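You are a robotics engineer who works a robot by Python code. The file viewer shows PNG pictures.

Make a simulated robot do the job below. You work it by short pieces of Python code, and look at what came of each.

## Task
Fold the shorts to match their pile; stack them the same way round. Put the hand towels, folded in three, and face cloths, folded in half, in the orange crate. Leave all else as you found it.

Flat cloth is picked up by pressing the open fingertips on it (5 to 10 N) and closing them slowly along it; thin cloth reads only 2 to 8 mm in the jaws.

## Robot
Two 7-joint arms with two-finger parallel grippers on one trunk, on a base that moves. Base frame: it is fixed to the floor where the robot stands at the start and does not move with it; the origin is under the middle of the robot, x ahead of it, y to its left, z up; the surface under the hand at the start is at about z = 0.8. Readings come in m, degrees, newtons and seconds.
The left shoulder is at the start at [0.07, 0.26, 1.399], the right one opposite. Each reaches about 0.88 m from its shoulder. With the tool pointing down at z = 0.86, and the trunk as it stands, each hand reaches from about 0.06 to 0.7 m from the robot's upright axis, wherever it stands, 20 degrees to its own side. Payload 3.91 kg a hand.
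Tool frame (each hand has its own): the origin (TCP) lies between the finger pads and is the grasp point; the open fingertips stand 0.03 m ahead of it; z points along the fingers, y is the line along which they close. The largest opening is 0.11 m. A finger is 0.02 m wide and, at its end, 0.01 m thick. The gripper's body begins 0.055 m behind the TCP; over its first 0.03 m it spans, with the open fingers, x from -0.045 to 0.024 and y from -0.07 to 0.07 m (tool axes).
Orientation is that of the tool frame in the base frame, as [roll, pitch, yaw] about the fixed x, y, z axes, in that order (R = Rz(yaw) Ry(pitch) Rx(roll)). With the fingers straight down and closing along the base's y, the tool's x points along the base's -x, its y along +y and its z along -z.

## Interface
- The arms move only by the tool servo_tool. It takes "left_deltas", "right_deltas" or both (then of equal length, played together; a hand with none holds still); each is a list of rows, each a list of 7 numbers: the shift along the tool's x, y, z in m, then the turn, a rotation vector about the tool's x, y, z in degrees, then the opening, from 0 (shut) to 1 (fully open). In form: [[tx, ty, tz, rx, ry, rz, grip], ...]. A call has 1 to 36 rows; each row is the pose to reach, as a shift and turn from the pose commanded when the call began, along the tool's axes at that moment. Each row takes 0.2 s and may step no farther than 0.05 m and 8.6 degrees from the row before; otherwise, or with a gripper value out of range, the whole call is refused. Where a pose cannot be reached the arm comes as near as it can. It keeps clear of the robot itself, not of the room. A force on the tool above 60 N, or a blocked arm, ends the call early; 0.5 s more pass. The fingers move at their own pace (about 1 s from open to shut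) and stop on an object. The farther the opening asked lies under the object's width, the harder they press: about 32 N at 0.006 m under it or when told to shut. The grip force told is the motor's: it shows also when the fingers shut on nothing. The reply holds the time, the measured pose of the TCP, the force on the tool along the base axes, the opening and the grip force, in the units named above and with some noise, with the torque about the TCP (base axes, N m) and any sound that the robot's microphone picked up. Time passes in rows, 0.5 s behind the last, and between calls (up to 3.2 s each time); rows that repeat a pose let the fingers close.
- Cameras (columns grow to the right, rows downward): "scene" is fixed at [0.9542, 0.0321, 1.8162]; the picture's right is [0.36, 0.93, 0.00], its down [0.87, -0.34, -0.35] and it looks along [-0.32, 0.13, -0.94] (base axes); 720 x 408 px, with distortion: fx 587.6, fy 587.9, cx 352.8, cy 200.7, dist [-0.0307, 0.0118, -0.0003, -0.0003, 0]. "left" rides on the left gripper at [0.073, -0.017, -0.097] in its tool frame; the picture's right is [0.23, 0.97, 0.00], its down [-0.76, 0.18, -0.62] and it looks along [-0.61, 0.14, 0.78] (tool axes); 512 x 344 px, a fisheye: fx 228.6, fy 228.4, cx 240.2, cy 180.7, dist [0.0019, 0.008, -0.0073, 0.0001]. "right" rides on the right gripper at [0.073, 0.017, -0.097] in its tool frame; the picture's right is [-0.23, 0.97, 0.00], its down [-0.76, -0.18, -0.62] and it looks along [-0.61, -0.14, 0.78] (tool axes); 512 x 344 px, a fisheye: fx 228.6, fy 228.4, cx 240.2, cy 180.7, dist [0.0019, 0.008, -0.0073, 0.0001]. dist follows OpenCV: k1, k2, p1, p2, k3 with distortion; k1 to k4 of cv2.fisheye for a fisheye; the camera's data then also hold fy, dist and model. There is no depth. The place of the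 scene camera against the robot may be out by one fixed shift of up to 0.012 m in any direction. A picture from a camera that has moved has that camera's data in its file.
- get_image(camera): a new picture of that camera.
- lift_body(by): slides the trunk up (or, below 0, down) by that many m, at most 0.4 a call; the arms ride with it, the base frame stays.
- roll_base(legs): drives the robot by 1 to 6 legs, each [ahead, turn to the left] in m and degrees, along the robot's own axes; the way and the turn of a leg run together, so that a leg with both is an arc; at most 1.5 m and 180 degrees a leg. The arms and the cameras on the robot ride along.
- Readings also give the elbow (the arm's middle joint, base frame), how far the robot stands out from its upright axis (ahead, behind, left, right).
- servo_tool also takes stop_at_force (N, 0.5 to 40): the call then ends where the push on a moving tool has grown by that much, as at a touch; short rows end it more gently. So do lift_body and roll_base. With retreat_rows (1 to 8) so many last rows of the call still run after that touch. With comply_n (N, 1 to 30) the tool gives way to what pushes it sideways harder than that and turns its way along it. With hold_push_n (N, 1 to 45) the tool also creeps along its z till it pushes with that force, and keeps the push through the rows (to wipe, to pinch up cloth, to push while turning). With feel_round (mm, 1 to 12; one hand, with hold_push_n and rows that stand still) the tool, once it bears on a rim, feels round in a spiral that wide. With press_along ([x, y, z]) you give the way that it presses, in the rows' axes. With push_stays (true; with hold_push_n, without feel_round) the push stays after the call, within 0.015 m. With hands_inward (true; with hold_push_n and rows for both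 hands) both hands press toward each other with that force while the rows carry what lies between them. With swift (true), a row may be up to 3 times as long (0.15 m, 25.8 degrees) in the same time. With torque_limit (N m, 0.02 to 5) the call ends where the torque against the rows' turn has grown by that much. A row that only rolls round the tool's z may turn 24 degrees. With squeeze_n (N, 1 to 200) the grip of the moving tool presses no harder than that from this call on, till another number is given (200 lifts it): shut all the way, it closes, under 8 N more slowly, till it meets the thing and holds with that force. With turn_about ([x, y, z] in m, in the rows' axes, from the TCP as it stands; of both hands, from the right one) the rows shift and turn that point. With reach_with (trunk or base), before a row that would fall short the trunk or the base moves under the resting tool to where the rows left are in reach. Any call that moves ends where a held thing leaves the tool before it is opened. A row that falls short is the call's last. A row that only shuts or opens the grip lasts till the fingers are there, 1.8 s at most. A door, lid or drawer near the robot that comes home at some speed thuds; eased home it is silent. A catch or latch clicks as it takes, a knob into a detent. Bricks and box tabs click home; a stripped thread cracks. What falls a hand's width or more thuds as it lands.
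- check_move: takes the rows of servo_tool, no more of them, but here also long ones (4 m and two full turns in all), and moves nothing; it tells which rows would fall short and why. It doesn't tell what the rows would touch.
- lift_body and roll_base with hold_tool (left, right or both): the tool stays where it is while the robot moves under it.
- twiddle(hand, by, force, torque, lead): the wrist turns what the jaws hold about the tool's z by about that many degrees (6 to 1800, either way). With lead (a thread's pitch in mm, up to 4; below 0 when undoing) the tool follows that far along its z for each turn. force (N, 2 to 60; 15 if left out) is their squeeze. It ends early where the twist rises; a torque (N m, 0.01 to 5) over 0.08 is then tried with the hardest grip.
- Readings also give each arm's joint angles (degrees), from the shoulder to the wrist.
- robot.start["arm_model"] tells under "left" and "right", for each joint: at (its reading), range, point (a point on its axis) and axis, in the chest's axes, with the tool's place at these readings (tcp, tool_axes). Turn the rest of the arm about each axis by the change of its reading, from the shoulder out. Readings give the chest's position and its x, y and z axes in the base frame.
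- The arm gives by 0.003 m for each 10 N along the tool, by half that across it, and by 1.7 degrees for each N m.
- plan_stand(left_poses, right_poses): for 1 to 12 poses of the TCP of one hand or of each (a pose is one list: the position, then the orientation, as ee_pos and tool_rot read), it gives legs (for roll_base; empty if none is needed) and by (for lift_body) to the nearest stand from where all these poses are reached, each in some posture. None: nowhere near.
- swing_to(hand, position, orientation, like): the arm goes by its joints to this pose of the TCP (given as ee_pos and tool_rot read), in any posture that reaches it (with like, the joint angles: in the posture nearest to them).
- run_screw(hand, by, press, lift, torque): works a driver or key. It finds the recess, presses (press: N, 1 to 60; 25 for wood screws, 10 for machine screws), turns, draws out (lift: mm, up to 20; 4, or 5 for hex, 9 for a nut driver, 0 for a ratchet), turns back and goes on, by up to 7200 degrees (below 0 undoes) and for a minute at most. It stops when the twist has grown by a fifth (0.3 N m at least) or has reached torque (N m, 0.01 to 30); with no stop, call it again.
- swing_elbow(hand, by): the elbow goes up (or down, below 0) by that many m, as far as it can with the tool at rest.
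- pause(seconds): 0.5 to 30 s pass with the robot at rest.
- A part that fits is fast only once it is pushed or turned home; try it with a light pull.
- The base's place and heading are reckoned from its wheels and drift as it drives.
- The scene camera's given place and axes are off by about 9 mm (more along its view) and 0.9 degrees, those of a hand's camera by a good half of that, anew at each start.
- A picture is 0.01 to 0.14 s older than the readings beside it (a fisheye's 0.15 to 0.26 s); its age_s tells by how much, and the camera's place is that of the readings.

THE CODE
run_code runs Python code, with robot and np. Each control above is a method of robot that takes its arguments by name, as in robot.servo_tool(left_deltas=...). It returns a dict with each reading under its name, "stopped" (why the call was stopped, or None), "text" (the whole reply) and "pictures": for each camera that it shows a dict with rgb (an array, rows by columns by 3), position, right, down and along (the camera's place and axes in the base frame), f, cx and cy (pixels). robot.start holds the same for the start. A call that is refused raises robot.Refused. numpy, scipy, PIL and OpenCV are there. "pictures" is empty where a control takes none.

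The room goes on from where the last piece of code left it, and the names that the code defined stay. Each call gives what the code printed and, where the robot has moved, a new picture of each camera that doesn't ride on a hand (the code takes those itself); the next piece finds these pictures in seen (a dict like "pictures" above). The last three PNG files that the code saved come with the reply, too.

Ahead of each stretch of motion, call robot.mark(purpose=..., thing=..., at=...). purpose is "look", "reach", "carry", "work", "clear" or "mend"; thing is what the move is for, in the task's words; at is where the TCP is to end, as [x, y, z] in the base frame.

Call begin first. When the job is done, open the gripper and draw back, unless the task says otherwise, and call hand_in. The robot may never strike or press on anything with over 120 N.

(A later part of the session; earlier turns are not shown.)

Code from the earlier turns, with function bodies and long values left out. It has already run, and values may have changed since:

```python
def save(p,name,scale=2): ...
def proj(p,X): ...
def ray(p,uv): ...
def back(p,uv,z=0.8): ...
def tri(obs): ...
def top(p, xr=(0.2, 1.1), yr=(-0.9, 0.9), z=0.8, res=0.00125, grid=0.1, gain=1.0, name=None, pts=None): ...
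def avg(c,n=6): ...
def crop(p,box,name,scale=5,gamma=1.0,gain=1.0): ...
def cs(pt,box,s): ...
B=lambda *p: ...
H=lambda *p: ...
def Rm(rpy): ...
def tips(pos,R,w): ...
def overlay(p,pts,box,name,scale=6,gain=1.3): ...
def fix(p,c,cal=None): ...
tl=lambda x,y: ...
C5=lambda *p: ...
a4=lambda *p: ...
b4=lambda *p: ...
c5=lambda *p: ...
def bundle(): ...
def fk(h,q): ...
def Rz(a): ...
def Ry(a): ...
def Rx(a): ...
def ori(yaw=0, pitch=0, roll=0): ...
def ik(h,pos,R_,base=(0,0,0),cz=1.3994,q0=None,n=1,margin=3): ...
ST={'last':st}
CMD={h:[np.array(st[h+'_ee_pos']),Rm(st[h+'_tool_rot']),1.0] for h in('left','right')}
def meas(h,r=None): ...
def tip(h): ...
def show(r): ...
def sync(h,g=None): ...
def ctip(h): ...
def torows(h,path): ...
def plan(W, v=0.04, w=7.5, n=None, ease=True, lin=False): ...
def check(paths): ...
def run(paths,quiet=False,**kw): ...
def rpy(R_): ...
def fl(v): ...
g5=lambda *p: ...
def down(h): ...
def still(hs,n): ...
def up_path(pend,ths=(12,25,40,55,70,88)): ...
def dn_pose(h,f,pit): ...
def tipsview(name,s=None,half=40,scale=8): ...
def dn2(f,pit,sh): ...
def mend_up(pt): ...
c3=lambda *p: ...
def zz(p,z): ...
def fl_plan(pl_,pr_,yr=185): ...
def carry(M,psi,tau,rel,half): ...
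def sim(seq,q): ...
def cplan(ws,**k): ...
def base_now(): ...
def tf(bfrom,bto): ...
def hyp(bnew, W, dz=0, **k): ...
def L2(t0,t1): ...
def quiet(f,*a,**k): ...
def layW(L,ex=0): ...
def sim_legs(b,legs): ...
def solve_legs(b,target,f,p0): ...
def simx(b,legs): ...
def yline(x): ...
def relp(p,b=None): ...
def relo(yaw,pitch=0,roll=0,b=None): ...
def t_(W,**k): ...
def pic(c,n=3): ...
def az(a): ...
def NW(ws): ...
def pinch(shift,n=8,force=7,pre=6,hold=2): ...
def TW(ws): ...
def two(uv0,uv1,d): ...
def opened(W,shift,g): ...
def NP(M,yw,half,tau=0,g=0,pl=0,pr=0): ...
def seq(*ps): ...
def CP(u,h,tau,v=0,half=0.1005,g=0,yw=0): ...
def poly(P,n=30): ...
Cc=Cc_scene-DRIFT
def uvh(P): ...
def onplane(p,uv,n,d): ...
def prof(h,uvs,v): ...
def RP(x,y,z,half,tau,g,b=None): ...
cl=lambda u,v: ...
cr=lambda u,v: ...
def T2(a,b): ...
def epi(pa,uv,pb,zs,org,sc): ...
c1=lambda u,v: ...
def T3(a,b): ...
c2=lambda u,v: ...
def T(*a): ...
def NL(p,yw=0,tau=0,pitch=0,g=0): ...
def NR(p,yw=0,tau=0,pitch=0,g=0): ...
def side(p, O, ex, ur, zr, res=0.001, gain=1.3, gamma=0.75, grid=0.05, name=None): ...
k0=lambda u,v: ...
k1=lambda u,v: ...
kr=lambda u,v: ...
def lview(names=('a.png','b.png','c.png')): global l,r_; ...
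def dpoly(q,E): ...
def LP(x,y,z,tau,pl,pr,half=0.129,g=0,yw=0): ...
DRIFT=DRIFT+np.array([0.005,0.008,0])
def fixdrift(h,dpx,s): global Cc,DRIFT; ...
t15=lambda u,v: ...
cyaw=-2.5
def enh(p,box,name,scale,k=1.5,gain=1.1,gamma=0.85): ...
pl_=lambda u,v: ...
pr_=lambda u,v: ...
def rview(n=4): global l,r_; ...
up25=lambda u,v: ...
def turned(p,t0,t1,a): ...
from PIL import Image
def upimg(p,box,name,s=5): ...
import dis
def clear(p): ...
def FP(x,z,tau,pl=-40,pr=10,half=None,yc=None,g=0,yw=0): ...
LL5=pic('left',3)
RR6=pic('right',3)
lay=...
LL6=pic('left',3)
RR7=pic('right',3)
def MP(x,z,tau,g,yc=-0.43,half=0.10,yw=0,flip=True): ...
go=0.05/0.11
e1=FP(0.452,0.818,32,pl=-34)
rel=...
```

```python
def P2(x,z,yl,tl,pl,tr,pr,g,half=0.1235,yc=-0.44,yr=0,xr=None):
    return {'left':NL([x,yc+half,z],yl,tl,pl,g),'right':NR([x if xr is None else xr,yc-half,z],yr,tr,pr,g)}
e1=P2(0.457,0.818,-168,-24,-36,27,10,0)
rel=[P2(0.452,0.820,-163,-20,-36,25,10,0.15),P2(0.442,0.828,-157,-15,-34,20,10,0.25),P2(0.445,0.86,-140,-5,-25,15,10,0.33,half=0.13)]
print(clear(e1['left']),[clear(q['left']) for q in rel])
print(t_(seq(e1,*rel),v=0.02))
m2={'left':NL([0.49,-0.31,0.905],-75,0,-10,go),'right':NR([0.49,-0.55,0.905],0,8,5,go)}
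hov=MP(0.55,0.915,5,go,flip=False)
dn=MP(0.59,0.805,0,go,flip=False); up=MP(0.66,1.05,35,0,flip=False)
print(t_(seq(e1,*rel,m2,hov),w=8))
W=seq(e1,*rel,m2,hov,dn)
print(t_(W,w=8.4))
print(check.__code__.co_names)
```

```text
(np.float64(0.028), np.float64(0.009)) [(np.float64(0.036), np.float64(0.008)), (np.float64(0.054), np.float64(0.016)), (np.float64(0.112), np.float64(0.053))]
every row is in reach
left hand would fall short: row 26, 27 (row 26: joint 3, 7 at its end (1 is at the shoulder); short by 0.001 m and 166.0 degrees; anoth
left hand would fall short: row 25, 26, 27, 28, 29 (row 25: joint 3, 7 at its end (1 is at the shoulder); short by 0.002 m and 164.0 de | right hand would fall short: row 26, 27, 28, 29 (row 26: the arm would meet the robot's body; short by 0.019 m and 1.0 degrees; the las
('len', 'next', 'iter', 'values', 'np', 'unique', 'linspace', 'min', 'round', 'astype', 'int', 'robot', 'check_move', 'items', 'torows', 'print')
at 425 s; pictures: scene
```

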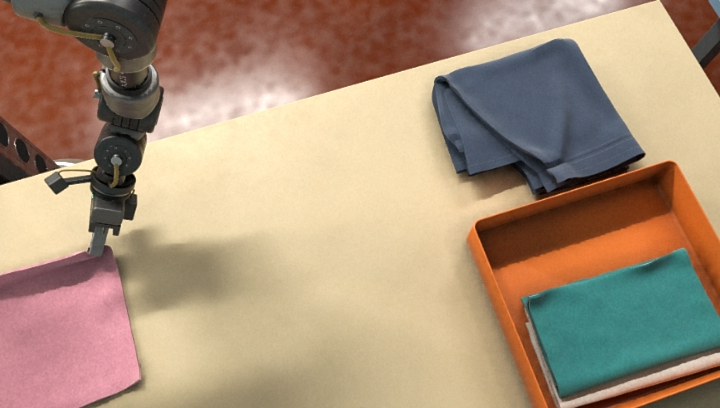

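```python
r=run(plan(seq(e1),v=0.012),quiet=True)
robot.mark(purpose='clear',thing='face cloth (pink)',at=[0.485,-0.55,0.935])
P1=plan(seq(rel[0],rel[1]),n=4,ease=False)
r=run(P1,quiet=True)
m1=rel[2]
m2={'left':NL([0.49,-0.31,0.905],-100,0,-12,go),'right':NR([0.49,-0.555,0.905],0,8,5,go)}
print(t_(seq(m1,m2),w=8))
r=run(plan(seq(m1,m2),w=8))
LL7=pic('left',3); RR8=pic('right',3); s=pic('scene',3)
top(LL7,(0.35,0.85),(-0.70,-0.20),z=0.803,res=0.0006,grid=0.05,name='a.png')
top(RR8,(0.35,0.85),(-0.70,-0.20),z=0.803,res=0.0006,grid=0.05,name='b.png')
top(s,(0.35,0.85),(-0.70,-0.20),z=0.803,res=0.0006,grid=0.05,name='c.png')
```

```text
every row is in reach
t=430.9 stopped: None base [0.1399, -0.6559, -2.3] chest z 1.401
  left tip [ 0.4915 -0.3097  0.9047] rot [-179.8, -11.9, -9.8] F [0.0, -0.6, 0.4] w 0.049 gf 0.1 q [69.3, 62.7, -119.7, 125.8, -41.8, -42.5, -50.4] el [0.415, -0.084, 1.317]
  right tip [ 0.4899 -0.555   0.9051] rot [-171.9, 5.0, -89.1] F [-0.2, -1.0, 0.3] w 0.0509 gf 0.0 q [65.8, -16.4, -107.3, 87.1, -74.9, -31.5, 100.3] el [0.527, -0.798, 1.247]
  > left joints allow a turn about the tool's z of: [120.0, -220.0]
  > right joints allow a turn about the tool's z of: [70.0, -280.0]
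at 431 s; pictures: scene, a.png, b.png, c.png
```

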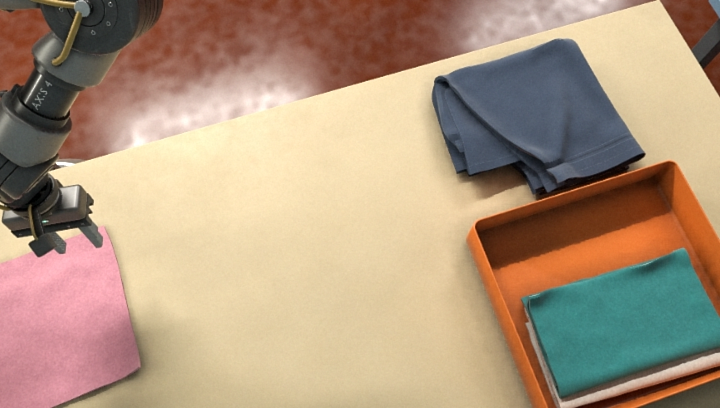

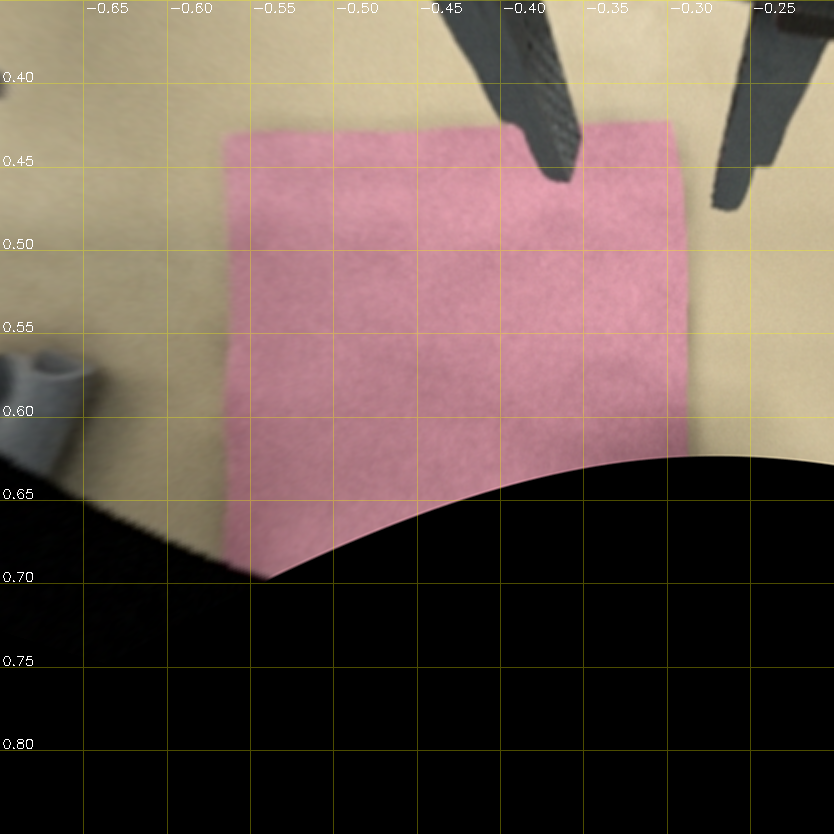

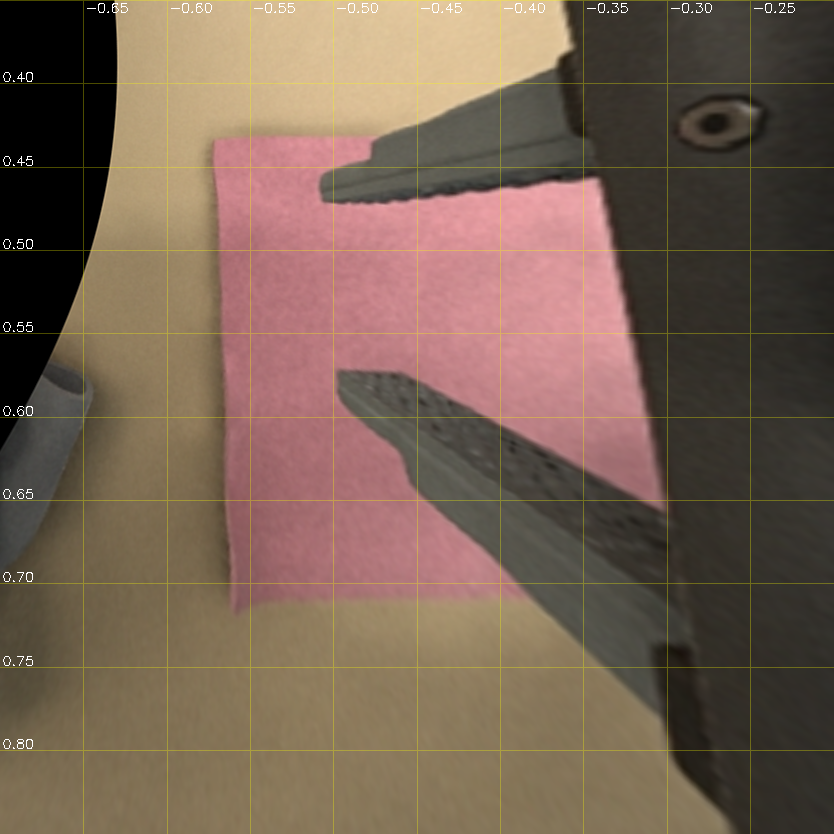

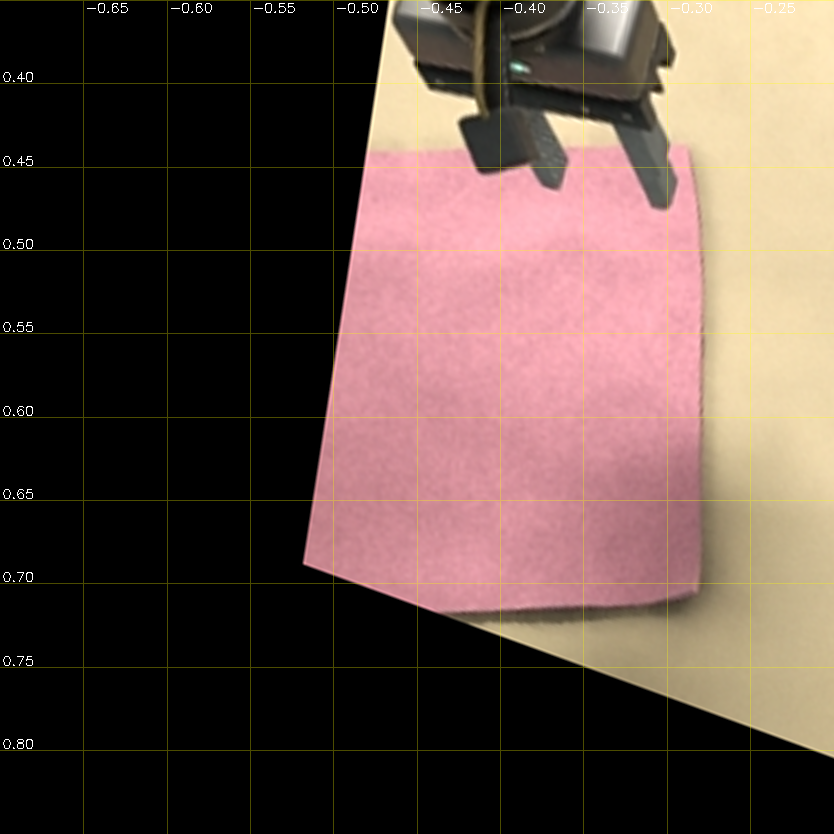

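```python
def MPP(x,z,tau=0,g=0,yc=-0.429,half=0.10,yw=1.5,pl=0,pr=0):
    e=np.array([-np.sin(np.radians(yw)),np.cos(np.radians(yw)),0]); M=np.array([x,yc,z])
    return {'left':NL(M+half*e,yw,tau,pl,g),'right':NR(M-half*e,yw,tau,pr,g)}
m3={'left':NL([0.535,-0.315,0.885],-40,0,-4,go),'right':NR([0.535,-0.545,0.885],1,3,2,go)}
for pr_ in (0,5,10):
  for hf in (0.10,0.108):
    print(pr_,hf,t_(seq(m3,MPP(0.568,0.835,g=go,pr=pr_,half=hf),MPP(0.568,0.805,g=go,pr=pr_,half=hf)),w=8))
```

```text
0 0.1 right hand would fall short: row 12, 13, 14, 15, 16 (row 12: the arm would meet the robot's body; short by 0.011 m and 1.0 degrees; the
0 0.108 right hand would fall short: row 12, 13, 14, 15, 16 (row 12: the arm would meet the robot's body; short by 0.006 m and 0.0 degrees; the
5 0.1 right hand would fall short: row 14, 15, 16 (row 14: the arm would meet the robot's body; short by 0.016 m and 1.0 degrees; the last po
5 0.108 right hand would fall short: row 15, 16 (row 15: the arm would meet the robot's body; short by 0.02 m and 0.0 degrees; the last pose is
10 0.1 every row is in reach
10 0.108 every row is in reach
at 431 s; pictures: scene
```

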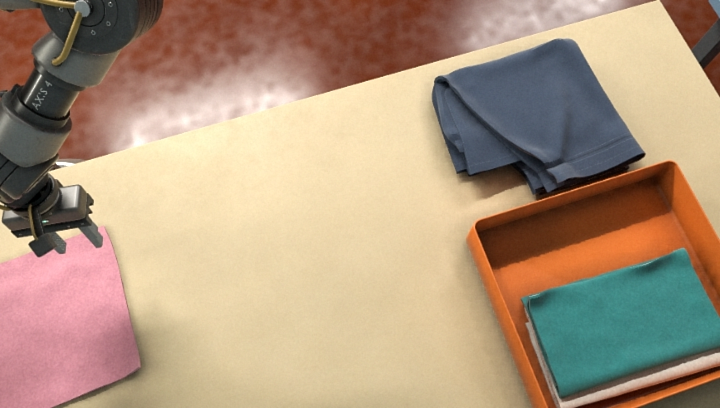

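```python
check(plan({'right':[m3['right'],MPP(0.568,0.835,g=go)['right'],MPP(0.568,0.805,g=go)['right']]}))
for pr_ in (8,10,12,14):
  for z in (0.80,0.79):
    print(pr_,z,t_(seq(m3,MPP(0.568,0.835,g=go,pr=pr_,half=0.105),MPP(0.568,z,g=go,pr=pr_,half=0.105)),w=8))
```

```text
6 rows: right hand would fall short: row 4, 5, 6 (row 4: the arm would meet the robot's body; short by 0.033 m and 2.0 degrees; the last pose is in reach with the trunk moved by -0.15 m; with reach_with the robot looks for a place from which the rows are in reach)
8 0.8 right hand would fall short: row 16 (row 16: the arm would meet the robot's body; short by 0.016 m and 0.0 degrees; the last pose is in
8 0.79 right hand would fall short: row 15, 16 (row 15: the arm would meet the robot's body; short by 0.009 m and 0.0 degrees; the last pose i
10 0.8 every row is in reach
10 0.79 right hand would fall short: row 16 (row 16: the arm would meet the robot's body; short by 0.008 m and 0.0 degrees; the last pose is in
12 0.8 every row is in reach
12 0.79 every row is in reach
14 0.8 every row is in reach
14 0.79 every row is in reach
at 431 s; pictures: scene
```

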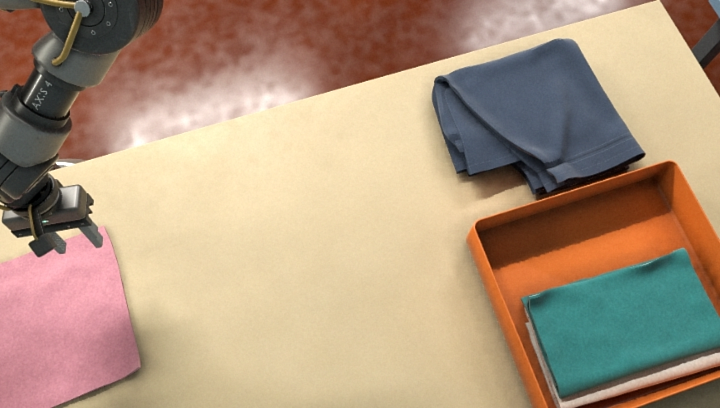

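```python
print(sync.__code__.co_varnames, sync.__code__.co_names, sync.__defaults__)
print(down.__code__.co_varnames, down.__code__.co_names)
dis.dis(pinch)
m3={'left':NL([0.535,-0.315,0.91],-45,0,-4,go),'right':NR([0.535,-0.545,0.91],1,3,2,go)}
print(t_(seq(m3,MPP(0.568,0.91,g=go,half=0.103),MPP(0.568,0.88,g=go,half=0.103)),w=8))
```

```text
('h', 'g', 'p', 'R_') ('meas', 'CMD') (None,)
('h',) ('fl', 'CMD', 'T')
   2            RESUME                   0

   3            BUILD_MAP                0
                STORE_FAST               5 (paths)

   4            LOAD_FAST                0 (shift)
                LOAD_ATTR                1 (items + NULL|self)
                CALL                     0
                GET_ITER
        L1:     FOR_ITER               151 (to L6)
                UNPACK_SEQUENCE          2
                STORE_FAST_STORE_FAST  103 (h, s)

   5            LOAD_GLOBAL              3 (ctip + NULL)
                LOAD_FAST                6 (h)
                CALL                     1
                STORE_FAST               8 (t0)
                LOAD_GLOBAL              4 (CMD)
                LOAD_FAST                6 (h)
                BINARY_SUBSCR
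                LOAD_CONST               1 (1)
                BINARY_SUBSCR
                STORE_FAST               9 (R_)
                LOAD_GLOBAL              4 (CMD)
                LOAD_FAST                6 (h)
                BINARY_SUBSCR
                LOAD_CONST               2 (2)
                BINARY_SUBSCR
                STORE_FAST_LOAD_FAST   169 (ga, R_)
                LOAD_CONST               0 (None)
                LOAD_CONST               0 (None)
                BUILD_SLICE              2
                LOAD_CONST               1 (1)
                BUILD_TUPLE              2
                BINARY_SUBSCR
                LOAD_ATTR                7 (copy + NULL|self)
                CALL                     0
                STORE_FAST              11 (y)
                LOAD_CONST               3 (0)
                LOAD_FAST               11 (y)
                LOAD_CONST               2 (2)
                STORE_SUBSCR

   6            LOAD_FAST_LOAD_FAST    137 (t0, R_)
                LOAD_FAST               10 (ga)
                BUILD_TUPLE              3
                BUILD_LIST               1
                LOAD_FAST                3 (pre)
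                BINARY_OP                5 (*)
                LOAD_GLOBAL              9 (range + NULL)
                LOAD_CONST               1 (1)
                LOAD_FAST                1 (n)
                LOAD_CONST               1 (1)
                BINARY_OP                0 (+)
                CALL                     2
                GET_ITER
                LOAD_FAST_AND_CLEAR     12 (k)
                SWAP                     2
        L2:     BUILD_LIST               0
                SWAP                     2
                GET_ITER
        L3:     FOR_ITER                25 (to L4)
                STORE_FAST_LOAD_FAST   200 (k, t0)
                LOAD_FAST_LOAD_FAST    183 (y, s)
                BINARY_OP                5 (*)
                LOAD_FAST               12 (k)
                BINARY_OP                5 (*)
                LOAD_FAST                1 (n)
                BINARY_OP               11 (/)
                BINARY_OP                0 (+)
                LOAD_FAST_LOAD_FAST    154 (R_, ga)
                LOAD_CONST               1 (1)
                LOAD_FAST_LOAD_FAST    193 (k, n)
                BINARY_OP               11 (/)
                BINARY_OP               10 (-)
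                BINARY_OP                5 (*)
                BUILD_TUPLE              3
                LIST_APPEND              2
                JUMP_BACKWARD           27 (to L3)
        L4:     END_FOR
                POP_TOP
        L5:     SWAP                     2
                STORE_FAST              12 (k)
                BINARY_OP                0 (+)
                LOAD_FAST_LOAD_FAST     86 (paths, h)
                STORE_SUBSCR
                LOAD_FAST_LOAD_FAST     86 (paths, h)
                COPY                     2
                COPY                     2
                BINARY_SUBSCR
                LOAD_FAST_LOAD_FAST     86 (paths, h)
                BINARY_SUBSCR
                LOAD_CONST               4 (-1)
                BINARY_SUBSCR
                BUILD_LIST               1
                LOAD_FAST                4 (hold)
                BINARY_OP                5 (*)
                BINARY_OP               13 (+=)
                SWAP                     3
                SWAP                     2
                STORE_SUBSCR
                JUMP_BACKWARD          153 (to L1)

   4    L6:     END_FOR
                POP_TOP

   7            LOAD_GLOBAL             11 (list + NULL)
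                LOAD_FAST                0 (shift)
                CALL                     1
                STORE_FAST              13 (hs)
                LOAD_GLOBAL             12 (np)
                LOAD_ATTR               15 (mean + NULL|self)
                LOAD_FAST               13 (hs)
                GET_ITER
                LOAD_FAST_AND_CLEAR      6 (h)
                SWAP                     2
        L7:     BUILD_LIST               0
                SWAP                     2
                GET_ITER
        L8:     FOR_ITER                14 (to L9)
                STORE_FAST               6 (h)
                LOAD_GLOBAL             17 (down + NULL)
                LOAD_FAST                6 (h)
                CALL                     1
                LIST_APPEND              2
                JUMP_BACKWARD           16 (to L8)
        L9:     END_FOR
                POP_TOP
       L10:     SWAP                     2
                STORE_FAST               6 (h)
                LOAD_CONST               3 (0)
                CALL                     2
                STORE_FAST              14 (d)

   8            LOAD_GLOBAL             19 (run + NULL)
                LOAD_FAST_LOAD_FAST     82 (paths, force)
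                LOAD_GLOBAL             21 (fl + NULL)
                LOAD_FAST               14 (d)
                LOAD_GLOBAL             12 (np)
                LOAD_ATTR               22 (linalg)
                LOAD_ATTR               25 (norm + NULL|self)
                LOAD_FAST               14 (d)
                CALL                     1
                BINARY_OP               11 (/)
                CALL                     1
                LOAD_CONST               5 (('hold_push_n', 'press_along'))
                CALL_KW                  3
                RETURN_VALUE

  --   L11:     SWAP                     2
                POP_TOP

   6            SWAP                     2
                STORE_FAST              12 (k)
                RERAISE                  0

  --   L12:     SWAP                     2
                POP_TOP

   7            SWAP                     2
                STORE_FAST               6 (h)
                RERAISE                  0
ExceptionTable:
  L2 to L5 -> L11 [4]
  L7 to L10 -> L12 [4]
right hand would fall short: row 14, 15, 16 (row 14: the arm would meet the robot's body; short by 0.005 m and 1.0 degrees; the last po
at 431 s; pictures: scene
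```

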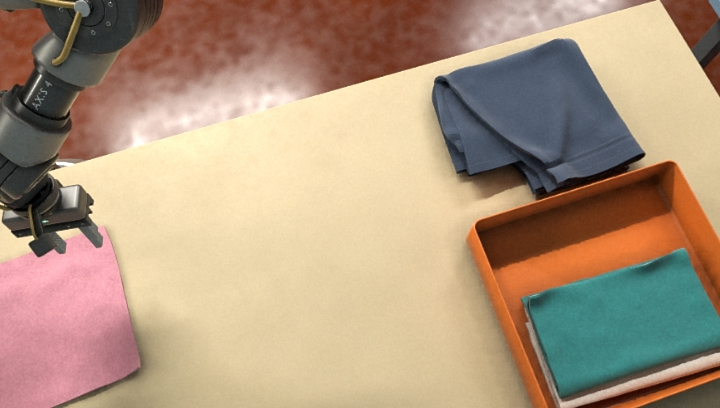

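```python
for pr_ in (0,3,6):
  for z in (0.93,0.915,0.90,0.885,0.87):
    a=t_({'right':[MPP(0.568,0.93,g=go,pr=pr_,half=0.104)['right'],MPP(0.568,z-1e-4,g=go,pr=pr_,half=0.104)['right']]})
    print(pr_,z,a[:30])
```

```text
0 0.93 every row is in reach
0 0.915 right hand would fall short: r
0 0.9 right hand would fall short: r
0 0.885 right hand would fall short: r
0 0.87 right hand would fall short: r
3 0.93 every row is in reach
3 0.915 every row is in reach
3 0.9 every row is in reach
3 0.885 every row is in reach
3 0.87 right hand would fall short: r
6 0.93 every row is in reach
6 0.915 every row is in reach
6 0.9 every row is in reach
6 0.885 every row is in reach
6 0.87 every row is in reach
at 431 s; pictures: scene
```

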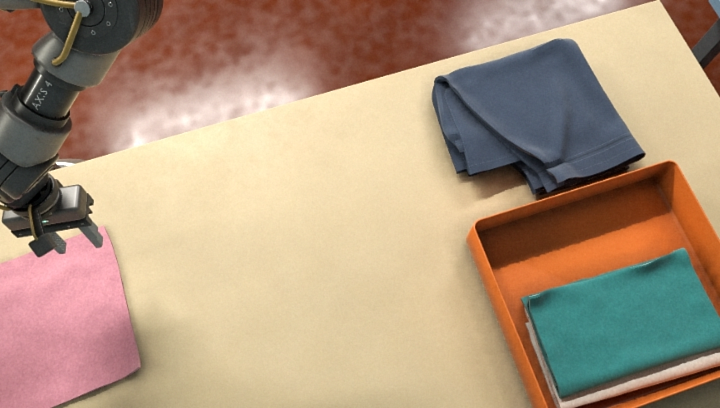

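```python
robot.mark(purpose='reach',thing='face cloth (pink)',at=[0.571,-0.53,0.835])
hov=MPP(0.568,0.91,g=go,pr=4,half=0.102)
print(t_(seq(m3,hov),w=8.3))
r=run(plan(seq(m3,hov),w=8.3))
LL8=pic('left',3); RR9=pic('right',3)
pts=[[0.568-0.0027,-0.327,0.803],[0.568+0.0027,-0.531,0.803]]
top(LL8,(0.38,0.78),(-0.62,-0.22),z=0.803,res=0.0005,grid=0.05,name='a.png',pts=pts)
top(RR9,(0.38,0.78),(-0.62,-0.22),z=0.803,res=0.0005,grid=0.05,name='b.png',pts=pts)
```

```text
every row is in reach
t=434.4 stopped: None base [0.1399, -0.6559, -2.3] chest z 1.4002
  left tip [ 0.5662 -0.3271  0.9089] rot [-180.0, -0.3, 91.5] F [-0.3, -0.2, 0.7] w 0.049 gf 0.0 q [72.5, 50.6, -107.9, 108.3, -63.1, -20.3, 58.5] el [0.482, -0.137, 1.312]
  right tip [ 0.5704 -0.5303  0.9098] rot [179.9, 4.0, -88.4] F [-0.5, -0.9, 0.5] w 0.0509 gf 0.0 q [69.3, -20.9, -104.1, 59.2, -70.6, -12.3, 75.9] el [0.527, -0.771, 1.272]
  > left joints allow a turn about the tool's z of: [240.0, -110.0]
  > right joints allow a turn about the tool's z of: [110.0, -260.0]
at 434 s; pictures: scene, a.png, b.png
```

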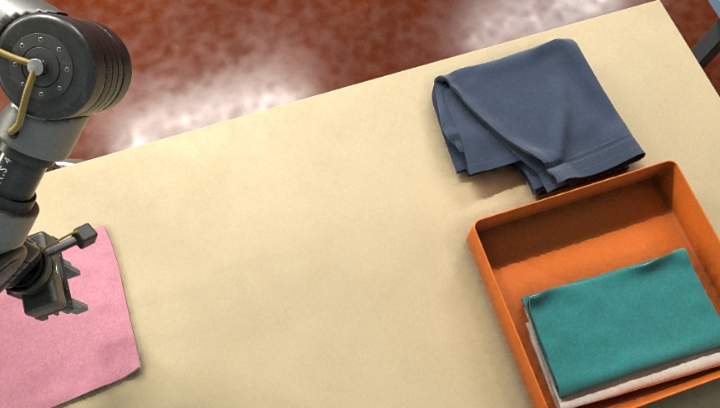

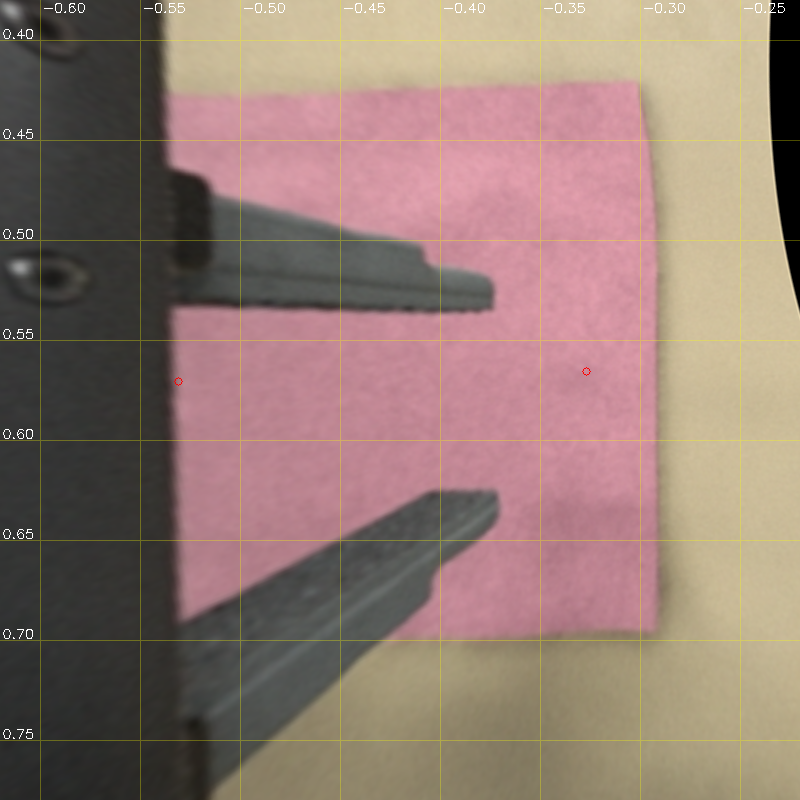

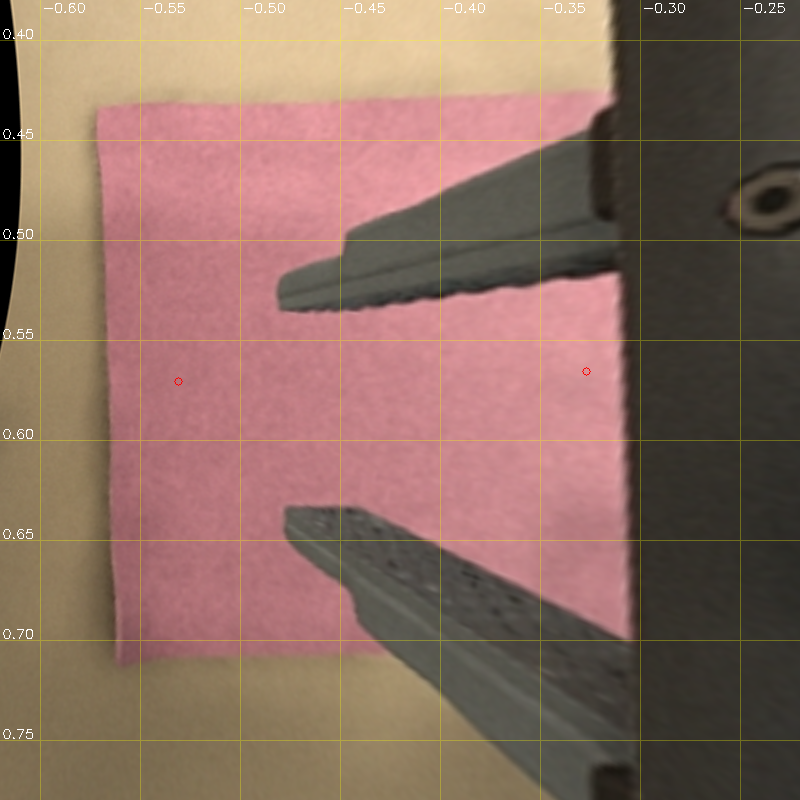

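```python
r=robot.lift_body(by=-0.09); ST['r']=r if isinstance(ST,dict) and 'r' in ST else ST.get('r') if False else r
print(type(ST), list(ST.keys())[:10])
```

```text
<class 'dict'> ['last', 'r']
at 436 s; pictures: scene
```

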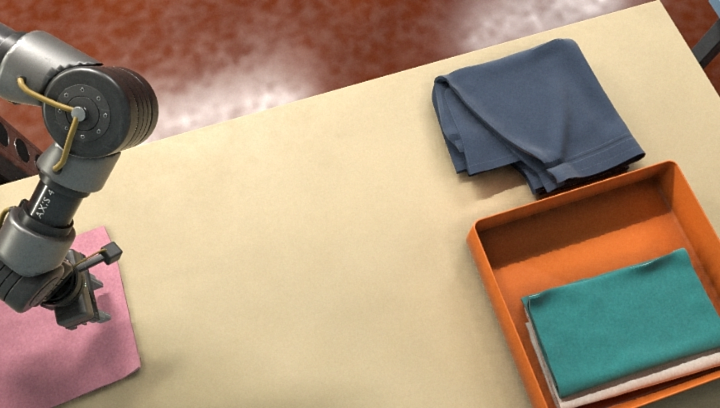

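```python
del ST['r']; ST['last']=r
for h in ('left','right'): sync(h)
show(r); print(ctip('left'),ctip('right'),CMD['left'][2],CMD['right'][2])
dn={'left':NL([0.5605,-0.327,0.8065],2.5,0,0,go),'right':NR([0.5695,-0.531,0.807],2.5,0,4,go)}
print(t_(seq(dn,{h:(p[0]-[0,0,0.012],p[1],p[2]) for h,p in dn.items()})))
```

```text
t=436.2 stopped: None base [0.1399, -0.6559, -2.3] chest z 1.3106
  left tip [ 0.5659 -0.3273  0.8203] rot [179.9, -0.2, 91.5] F [-0.1, -0.5, 0.4] w 0.049 gf 0.2 q [72.8, 50.6, -108.4, 108.5, -62.8, -20.1, 58.6] el [0.482, -0.137, 1.224]
  right tip [ 0.5704 -0.531   0.821 ] rot [179.9, 4.0, -88.4] F [-0.2, -0.9, 0.5] w 0.0509 gf 0.0 q [69.7, -20.9, -104.6, 59.5, -70.3, -11.8, 76.3] el [0.527, -0.771, 1.184]
[ 0.5659496  -0.32729395  0.82030023] [ 0.57038923 -0.53100959  0.82097312] 0.4545454545454546 0.4545454545454546
every row is in reach
at 436 s; pictures: scene
```

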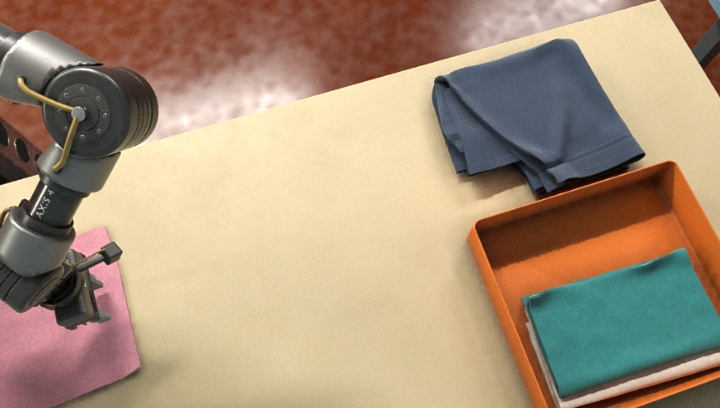

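```python
r=run(plan(seq(dn),n=2),quiet=True)
r=pinch({'left':0,'right':0},n=8,force=7,pre=5,hold=2)
LL9=pic('left',3); RR10=pic('right',3)
Image.fromarray(LL9['rgb']).resize((1024,688),Image.LANCZOS).save('a.png')
Image.fromarray(RR10['rgb']).resize((1024,688),Image.LANCZOS).save('b.png')
```

```text
t=447.9 stopped: None base [0.1399, -0.6559, -2.3] chest z 1.3107
  left tip [ 0.5607 -0.3272  0.8039] rot [-179.9, 0.1, 92.6] F [0.2, -0.2, 7.9] w 0.0059 gf 6.0 q [70.2, 50.5, -108.0, 106.8, -60.8, -21.1, 57.6] el [0.478, -0.137, 1.212]
  right tip [ 0.5693 -0.5302  0.8042] rot [-180.0, 3.9, -87.8] F [-1.1, -0.6, 6.0] w 0.0059 gf 6.0 q [67.8, -21.6, -105.9, 56.3, -68.5, -11.9, 73.5] el [0.521, -0.766, 1.174]
  > left joints allow a turn about the tool's z of: [230.0, -120.0]
  > right joints allow a turn about the tool's z of: [110.0, -250.0]
at 448 s; pictures: scene, a.png, b.png
```

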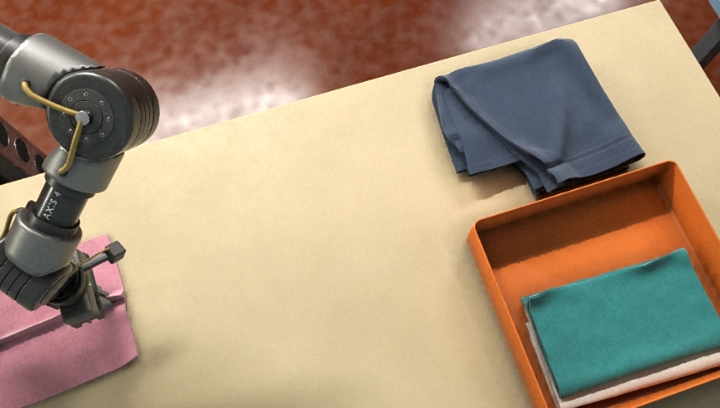

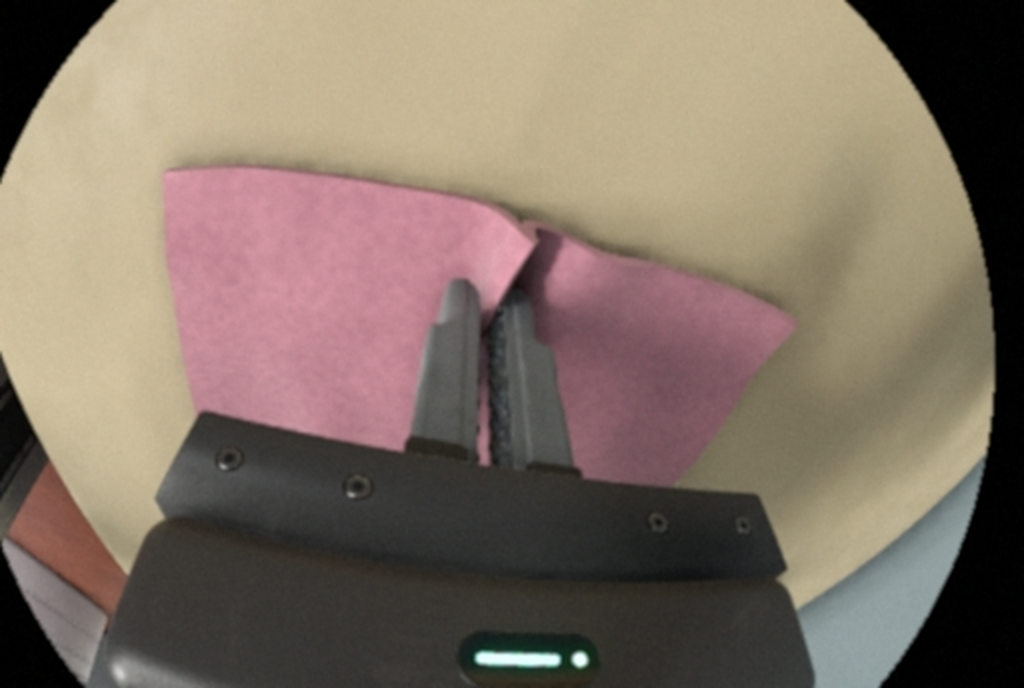

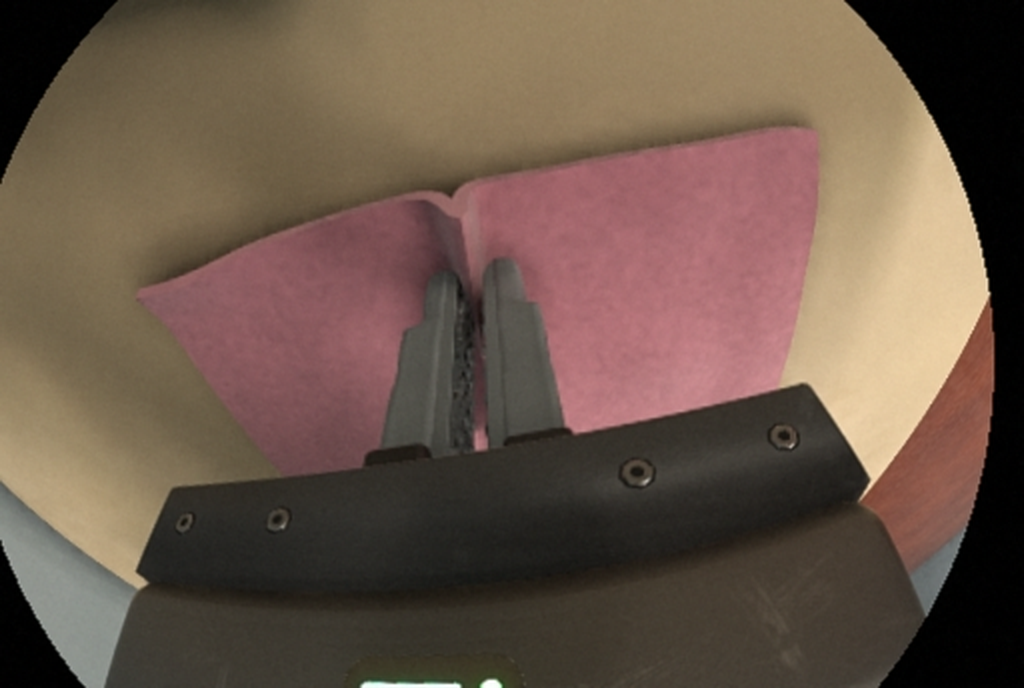

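```python
robot.mark(purpose='work',thing='face cloth (pink)',at=[0.61,-0.55,1.03])
def lift(by):
    r=robot.lift_body(by=by); ST['last']=r
    for h in ('left','right'): sync(h)
    show(r); return r
r=lift(0.09)
def GP(x,yc,z,tau,yw=0,half=0.102,pr=4,g=0):
    return MPP(x,z,tau=tau,g=g,yc=yc,half=half,yw=yw,pr=pr)
u1=GP(0.575,-0.435,0.95,5,yw=2); u2=GP(0.62,-0.48,1.02,20,yw=0,half=0.1025)
print(t_(seq(u1,u2)))
r=run(plan(seq(u1,u2),v=0.03))
LL10=pic('left',3); RR11=pic('right',3)
Image.fromarray(LL10['rgb']).resize((1024,688),Image.LANCZOS).save('a.png')
Image.fromarray(RR11['rgb']).resize((1024,688),Image.LANCZOS).save('b.png')
```

```text
t=449.7 stopped: None base [0.1399, -0.6559, -2.3] chest z 1.4004
  left tip [ 0.5613 -0.3261  0.8904] rot [-179.8, 0.1, 92.5] F [-0.2, -0.6, 0.4] w 0.0057 gf 5.9 q [69.9, 50.4, -108.1, 106.4, -60.5, -21.1, 57.3] el [0.478, -0.138, 1.301]
  right tip [ 0.5701 -0.5307  0.8909] rot [179.9, 3.9, -87.8] F [-0.3, -0.7, 0.4] w 0.0056 gf 4.8 q [67.5, -21.5, -105.9, 56.2, -68.4, -12.2, 73.2] el [0.521, -0.767, 1.262]
every row is in reach
t=451.9 stopped: None base [0.1399, -0.6559, -2.3] chest z 1.4001
  left tip [ 0.6193 -0.3775  1.0211] rot [159.9, -0.1, 90.1] F [-0.1, -0.5, 0.5] w 0.0056 gf 5.3 q [84.9, 47.9, -106.5, 126.8, -71.4, -34.5, 78.2] el [0.507, -0.151, 1.367]
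  right tip [ 0.6194 -0.5819  1.0205] rot [-159.8, 3.8, -88.4] F [0.1, -0.7, 0.1] w 0.0055 gf 4.6 q [88.5, -13.6, -109.3, 91.6, -71.4, -22.5, 102.0] el [0.567, -0.818, 1.381]
  > left joints allow a turn about the tool's z of: [250.0, -90.0]
  > right joints allow a turn about the tool's z of: [70.0, -280.0]
at 452 s; pictures: scene, a.png, b.png
```

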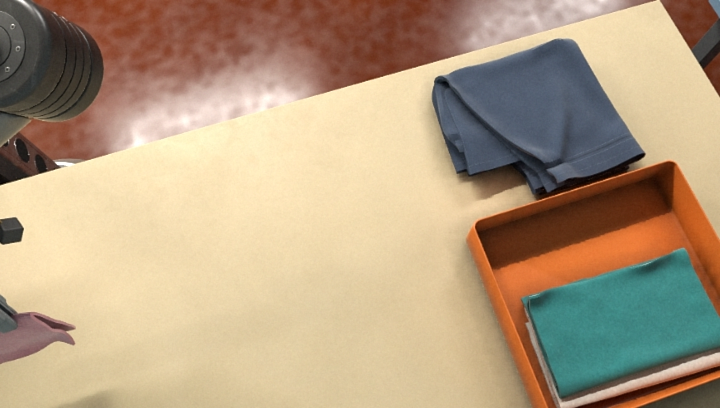

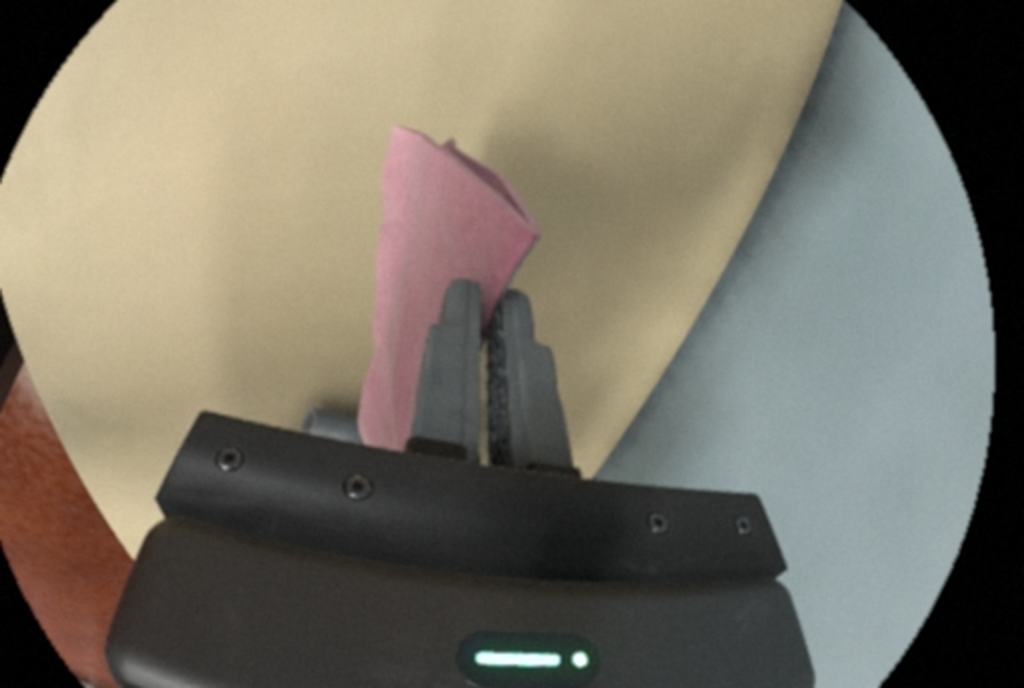

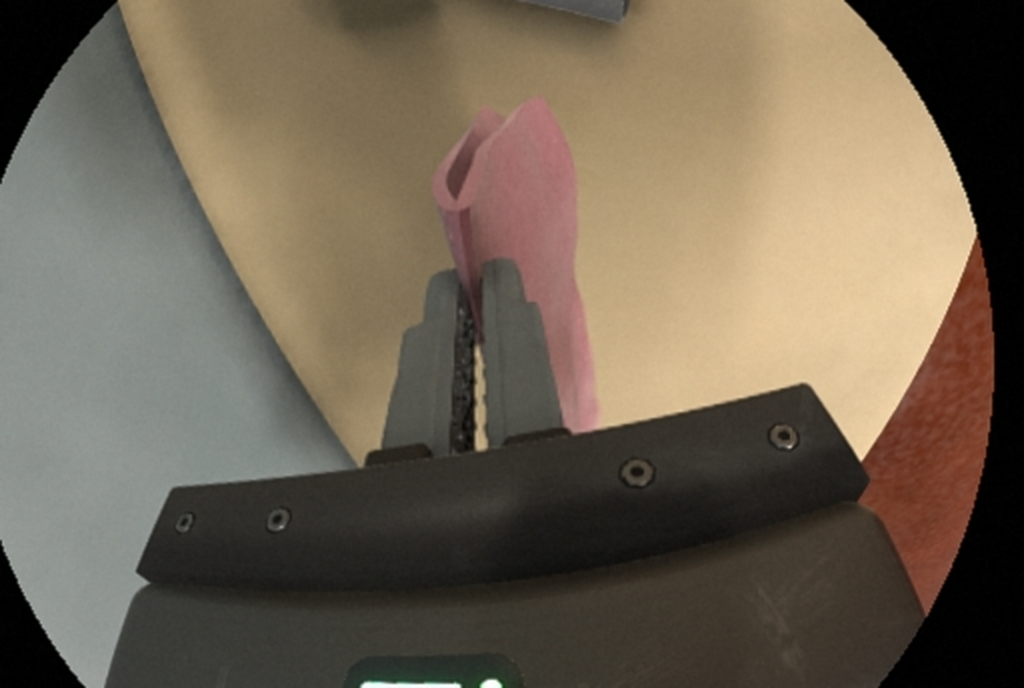

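```python
b=base_now(); print(b, Cc, cyaw, DRIFT)
def RP2(xr,yr,z,tau,half=0.1025,pr=4,g=0):
    b=base_now(); a=np.radians(b[2]); M=np.array(b[:2])+np.array([[np.cos(a),-np.sin(a)],[np.sin(a),np.cos(a)]])@[xr,yr]
    return MPP(M[0],z,tau=tau,g=g,yc=M[1],half=half,yw=b[2],pr=pr)
c=RP2(0.57,0.05,1.06,38)
print(t_(seq(c)))
legs=solve_legs(b,np.array([0.30,0.44,-2]),lambda p:[[p[0],0],[0.08,78],[p[1],0],[0.22,p[2]]],[-0.2,0.7,-78]); print(legs)
```

```text
[ 0.1399 -0.6559 -2.3   ] [0.86910726 0.5007569  0.804     ] -2.5 [ 0.03189274 -0.0082569   0.        ]
every row is in reach
[[-0.2962, 0.0], [0.08, 78.0], [0.9471, 0.0], [0.22, -77.7]] [(np.float64(-0.156), np.float64(-0.644), np.float64(-2.3)), (np.float64(-0.097), np.float64(-0.6), np.float64(75.7)), (np.float64(0.137), np.float64(0.318), np.float64(75.7)), (np.float64(0.3), np.float64(0.44), np.float64(-2.0))]
[[-0.2962, 0.0], [0.08, 78.0], [0.9471, 0.0], [0.22, -77.7]]
at 454 s; pictures: scene
```

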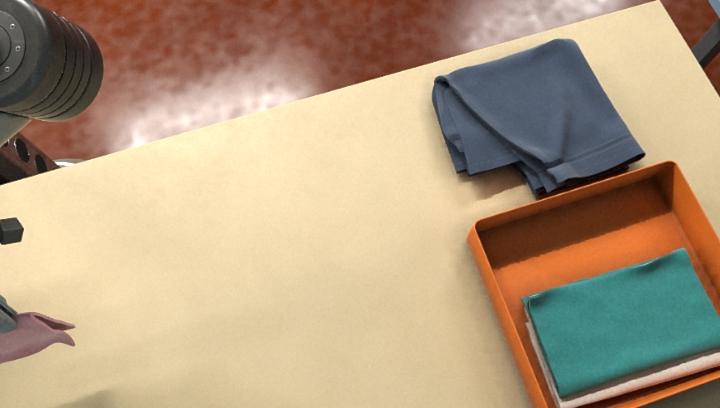

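```python
legs=solve_legs(b,np.array([0.30,0.44,-2]),lambda p:[[p[0],0],[0.08,84],[p[1],0],[0.22,p[2]]],[-0.2,0.7,-84])
robot.mark(purpose='carry',thing='face cloth (pink)',at=[0.85,0.40,0.87])
r=run(plan(seq(c),v=0.035),quiet=True)
def drive(legs):
    r=robot.roll_base(legs=legs); ST['last']=r
    for h in ('left','right'): sync(h)
    show(r); return r
r=drive(legs)
s=pic('scene',4)
tipsview('a.png',s)
```

```text
[[-0.1837, 0.0], [0.08, 84.0], [0.9228, 0.0], [0.22, -83.7]] [(np.float64(-0.044), np.float64(-0.649), np.float64(-2.3)), (np.float64(0.013), np.float64(-0.602), np.float64(81.7)), (np.float64(0.146), np.float64(0.311), np.float64(81.7)), (np.float64(0.3), np.float64(0.44), np.float64(-2.0))]
t=469.4 stopped: None base [0.2856, 0.4549, -0.5] chest z 1.3959
  left tip [0.855  0.6027 1.0602] rot [141.9, 0.1, 89.6] F [0.0, -0.7, 0.2] w 0.0056 gf 5.3 q [92.0, 20.5, -112.9, 115.9, -72.2, -45.9, 95.2] el [0.725, 0.817, 1.397]
  right tip [0.8532 0.3993 1.0604] rot [-141.8, 3.3, -87.7] F [-0.1, -1.1, 0.0] w 0.0055 gf 4.6 q [94.1, 6.3, -115.2, 108.5, -68.2, -42.0, 100.1] el [0.734, 0.177, 1.41]
at 470 s; pictures: scene, a.png
```

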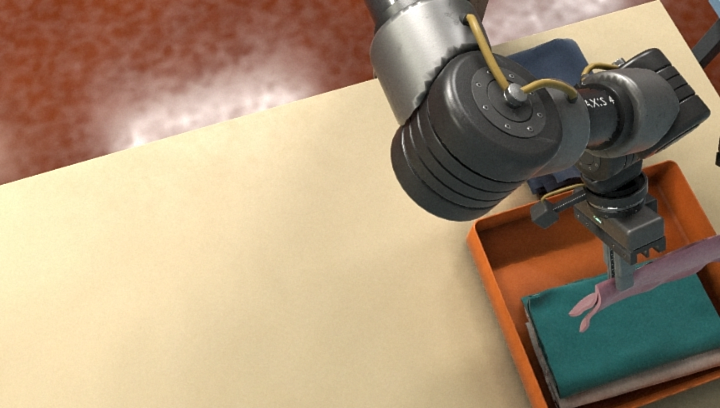

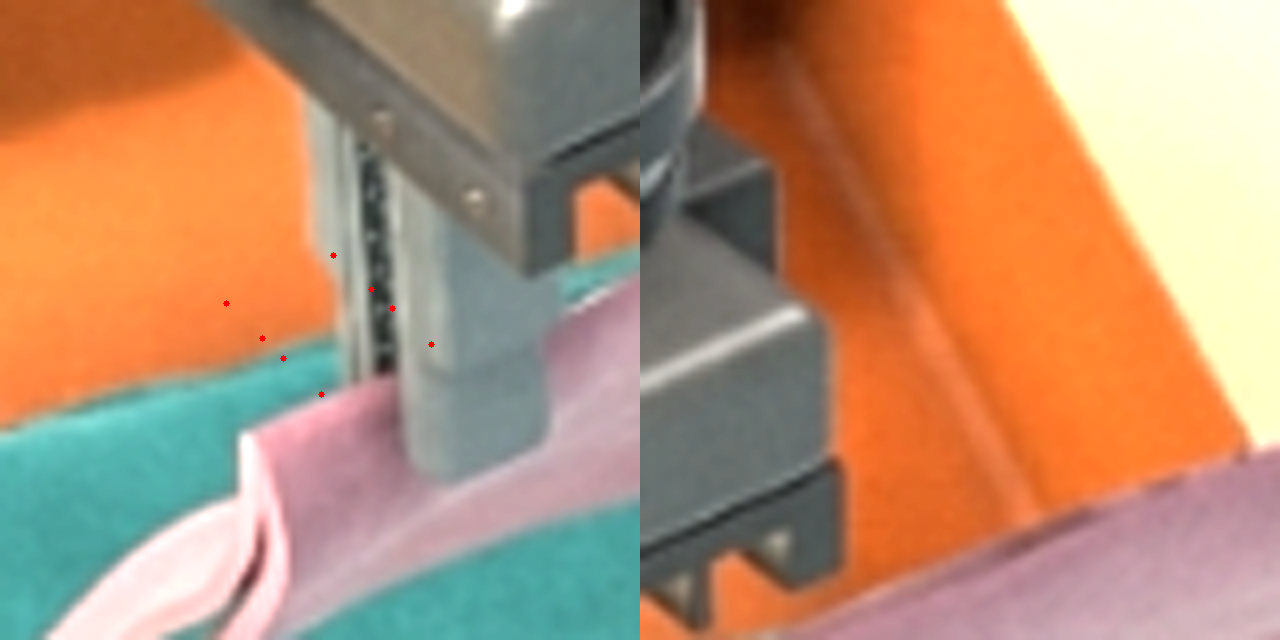

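```python
fixdrift('right',(14.7,11.8),s); print(DRIFT,Cc)
s=pic('scene',4); tipsview('a.png',s)
LL11=pic('left',3); RR12=pic('right',3)
top(s,(0.6,1.1),(0.25,0.8),z=0.834,res=0.0006,grid=0.05,name='b.png')
top(LL11,(0.6,1.1),(0.25,0.8),z=0.834,res=0.0006,grid=0.05,name='c.png')
```

```text
drift [0.0524 0.002  0.    ] Cc [0.8486 0.4905 0.804 ]
[0.05244543 0.00197034 0.        ] [0.84855457 0.49052966 0.804     ]
at 472 s; pictures: a.png, b.png, c.png
```

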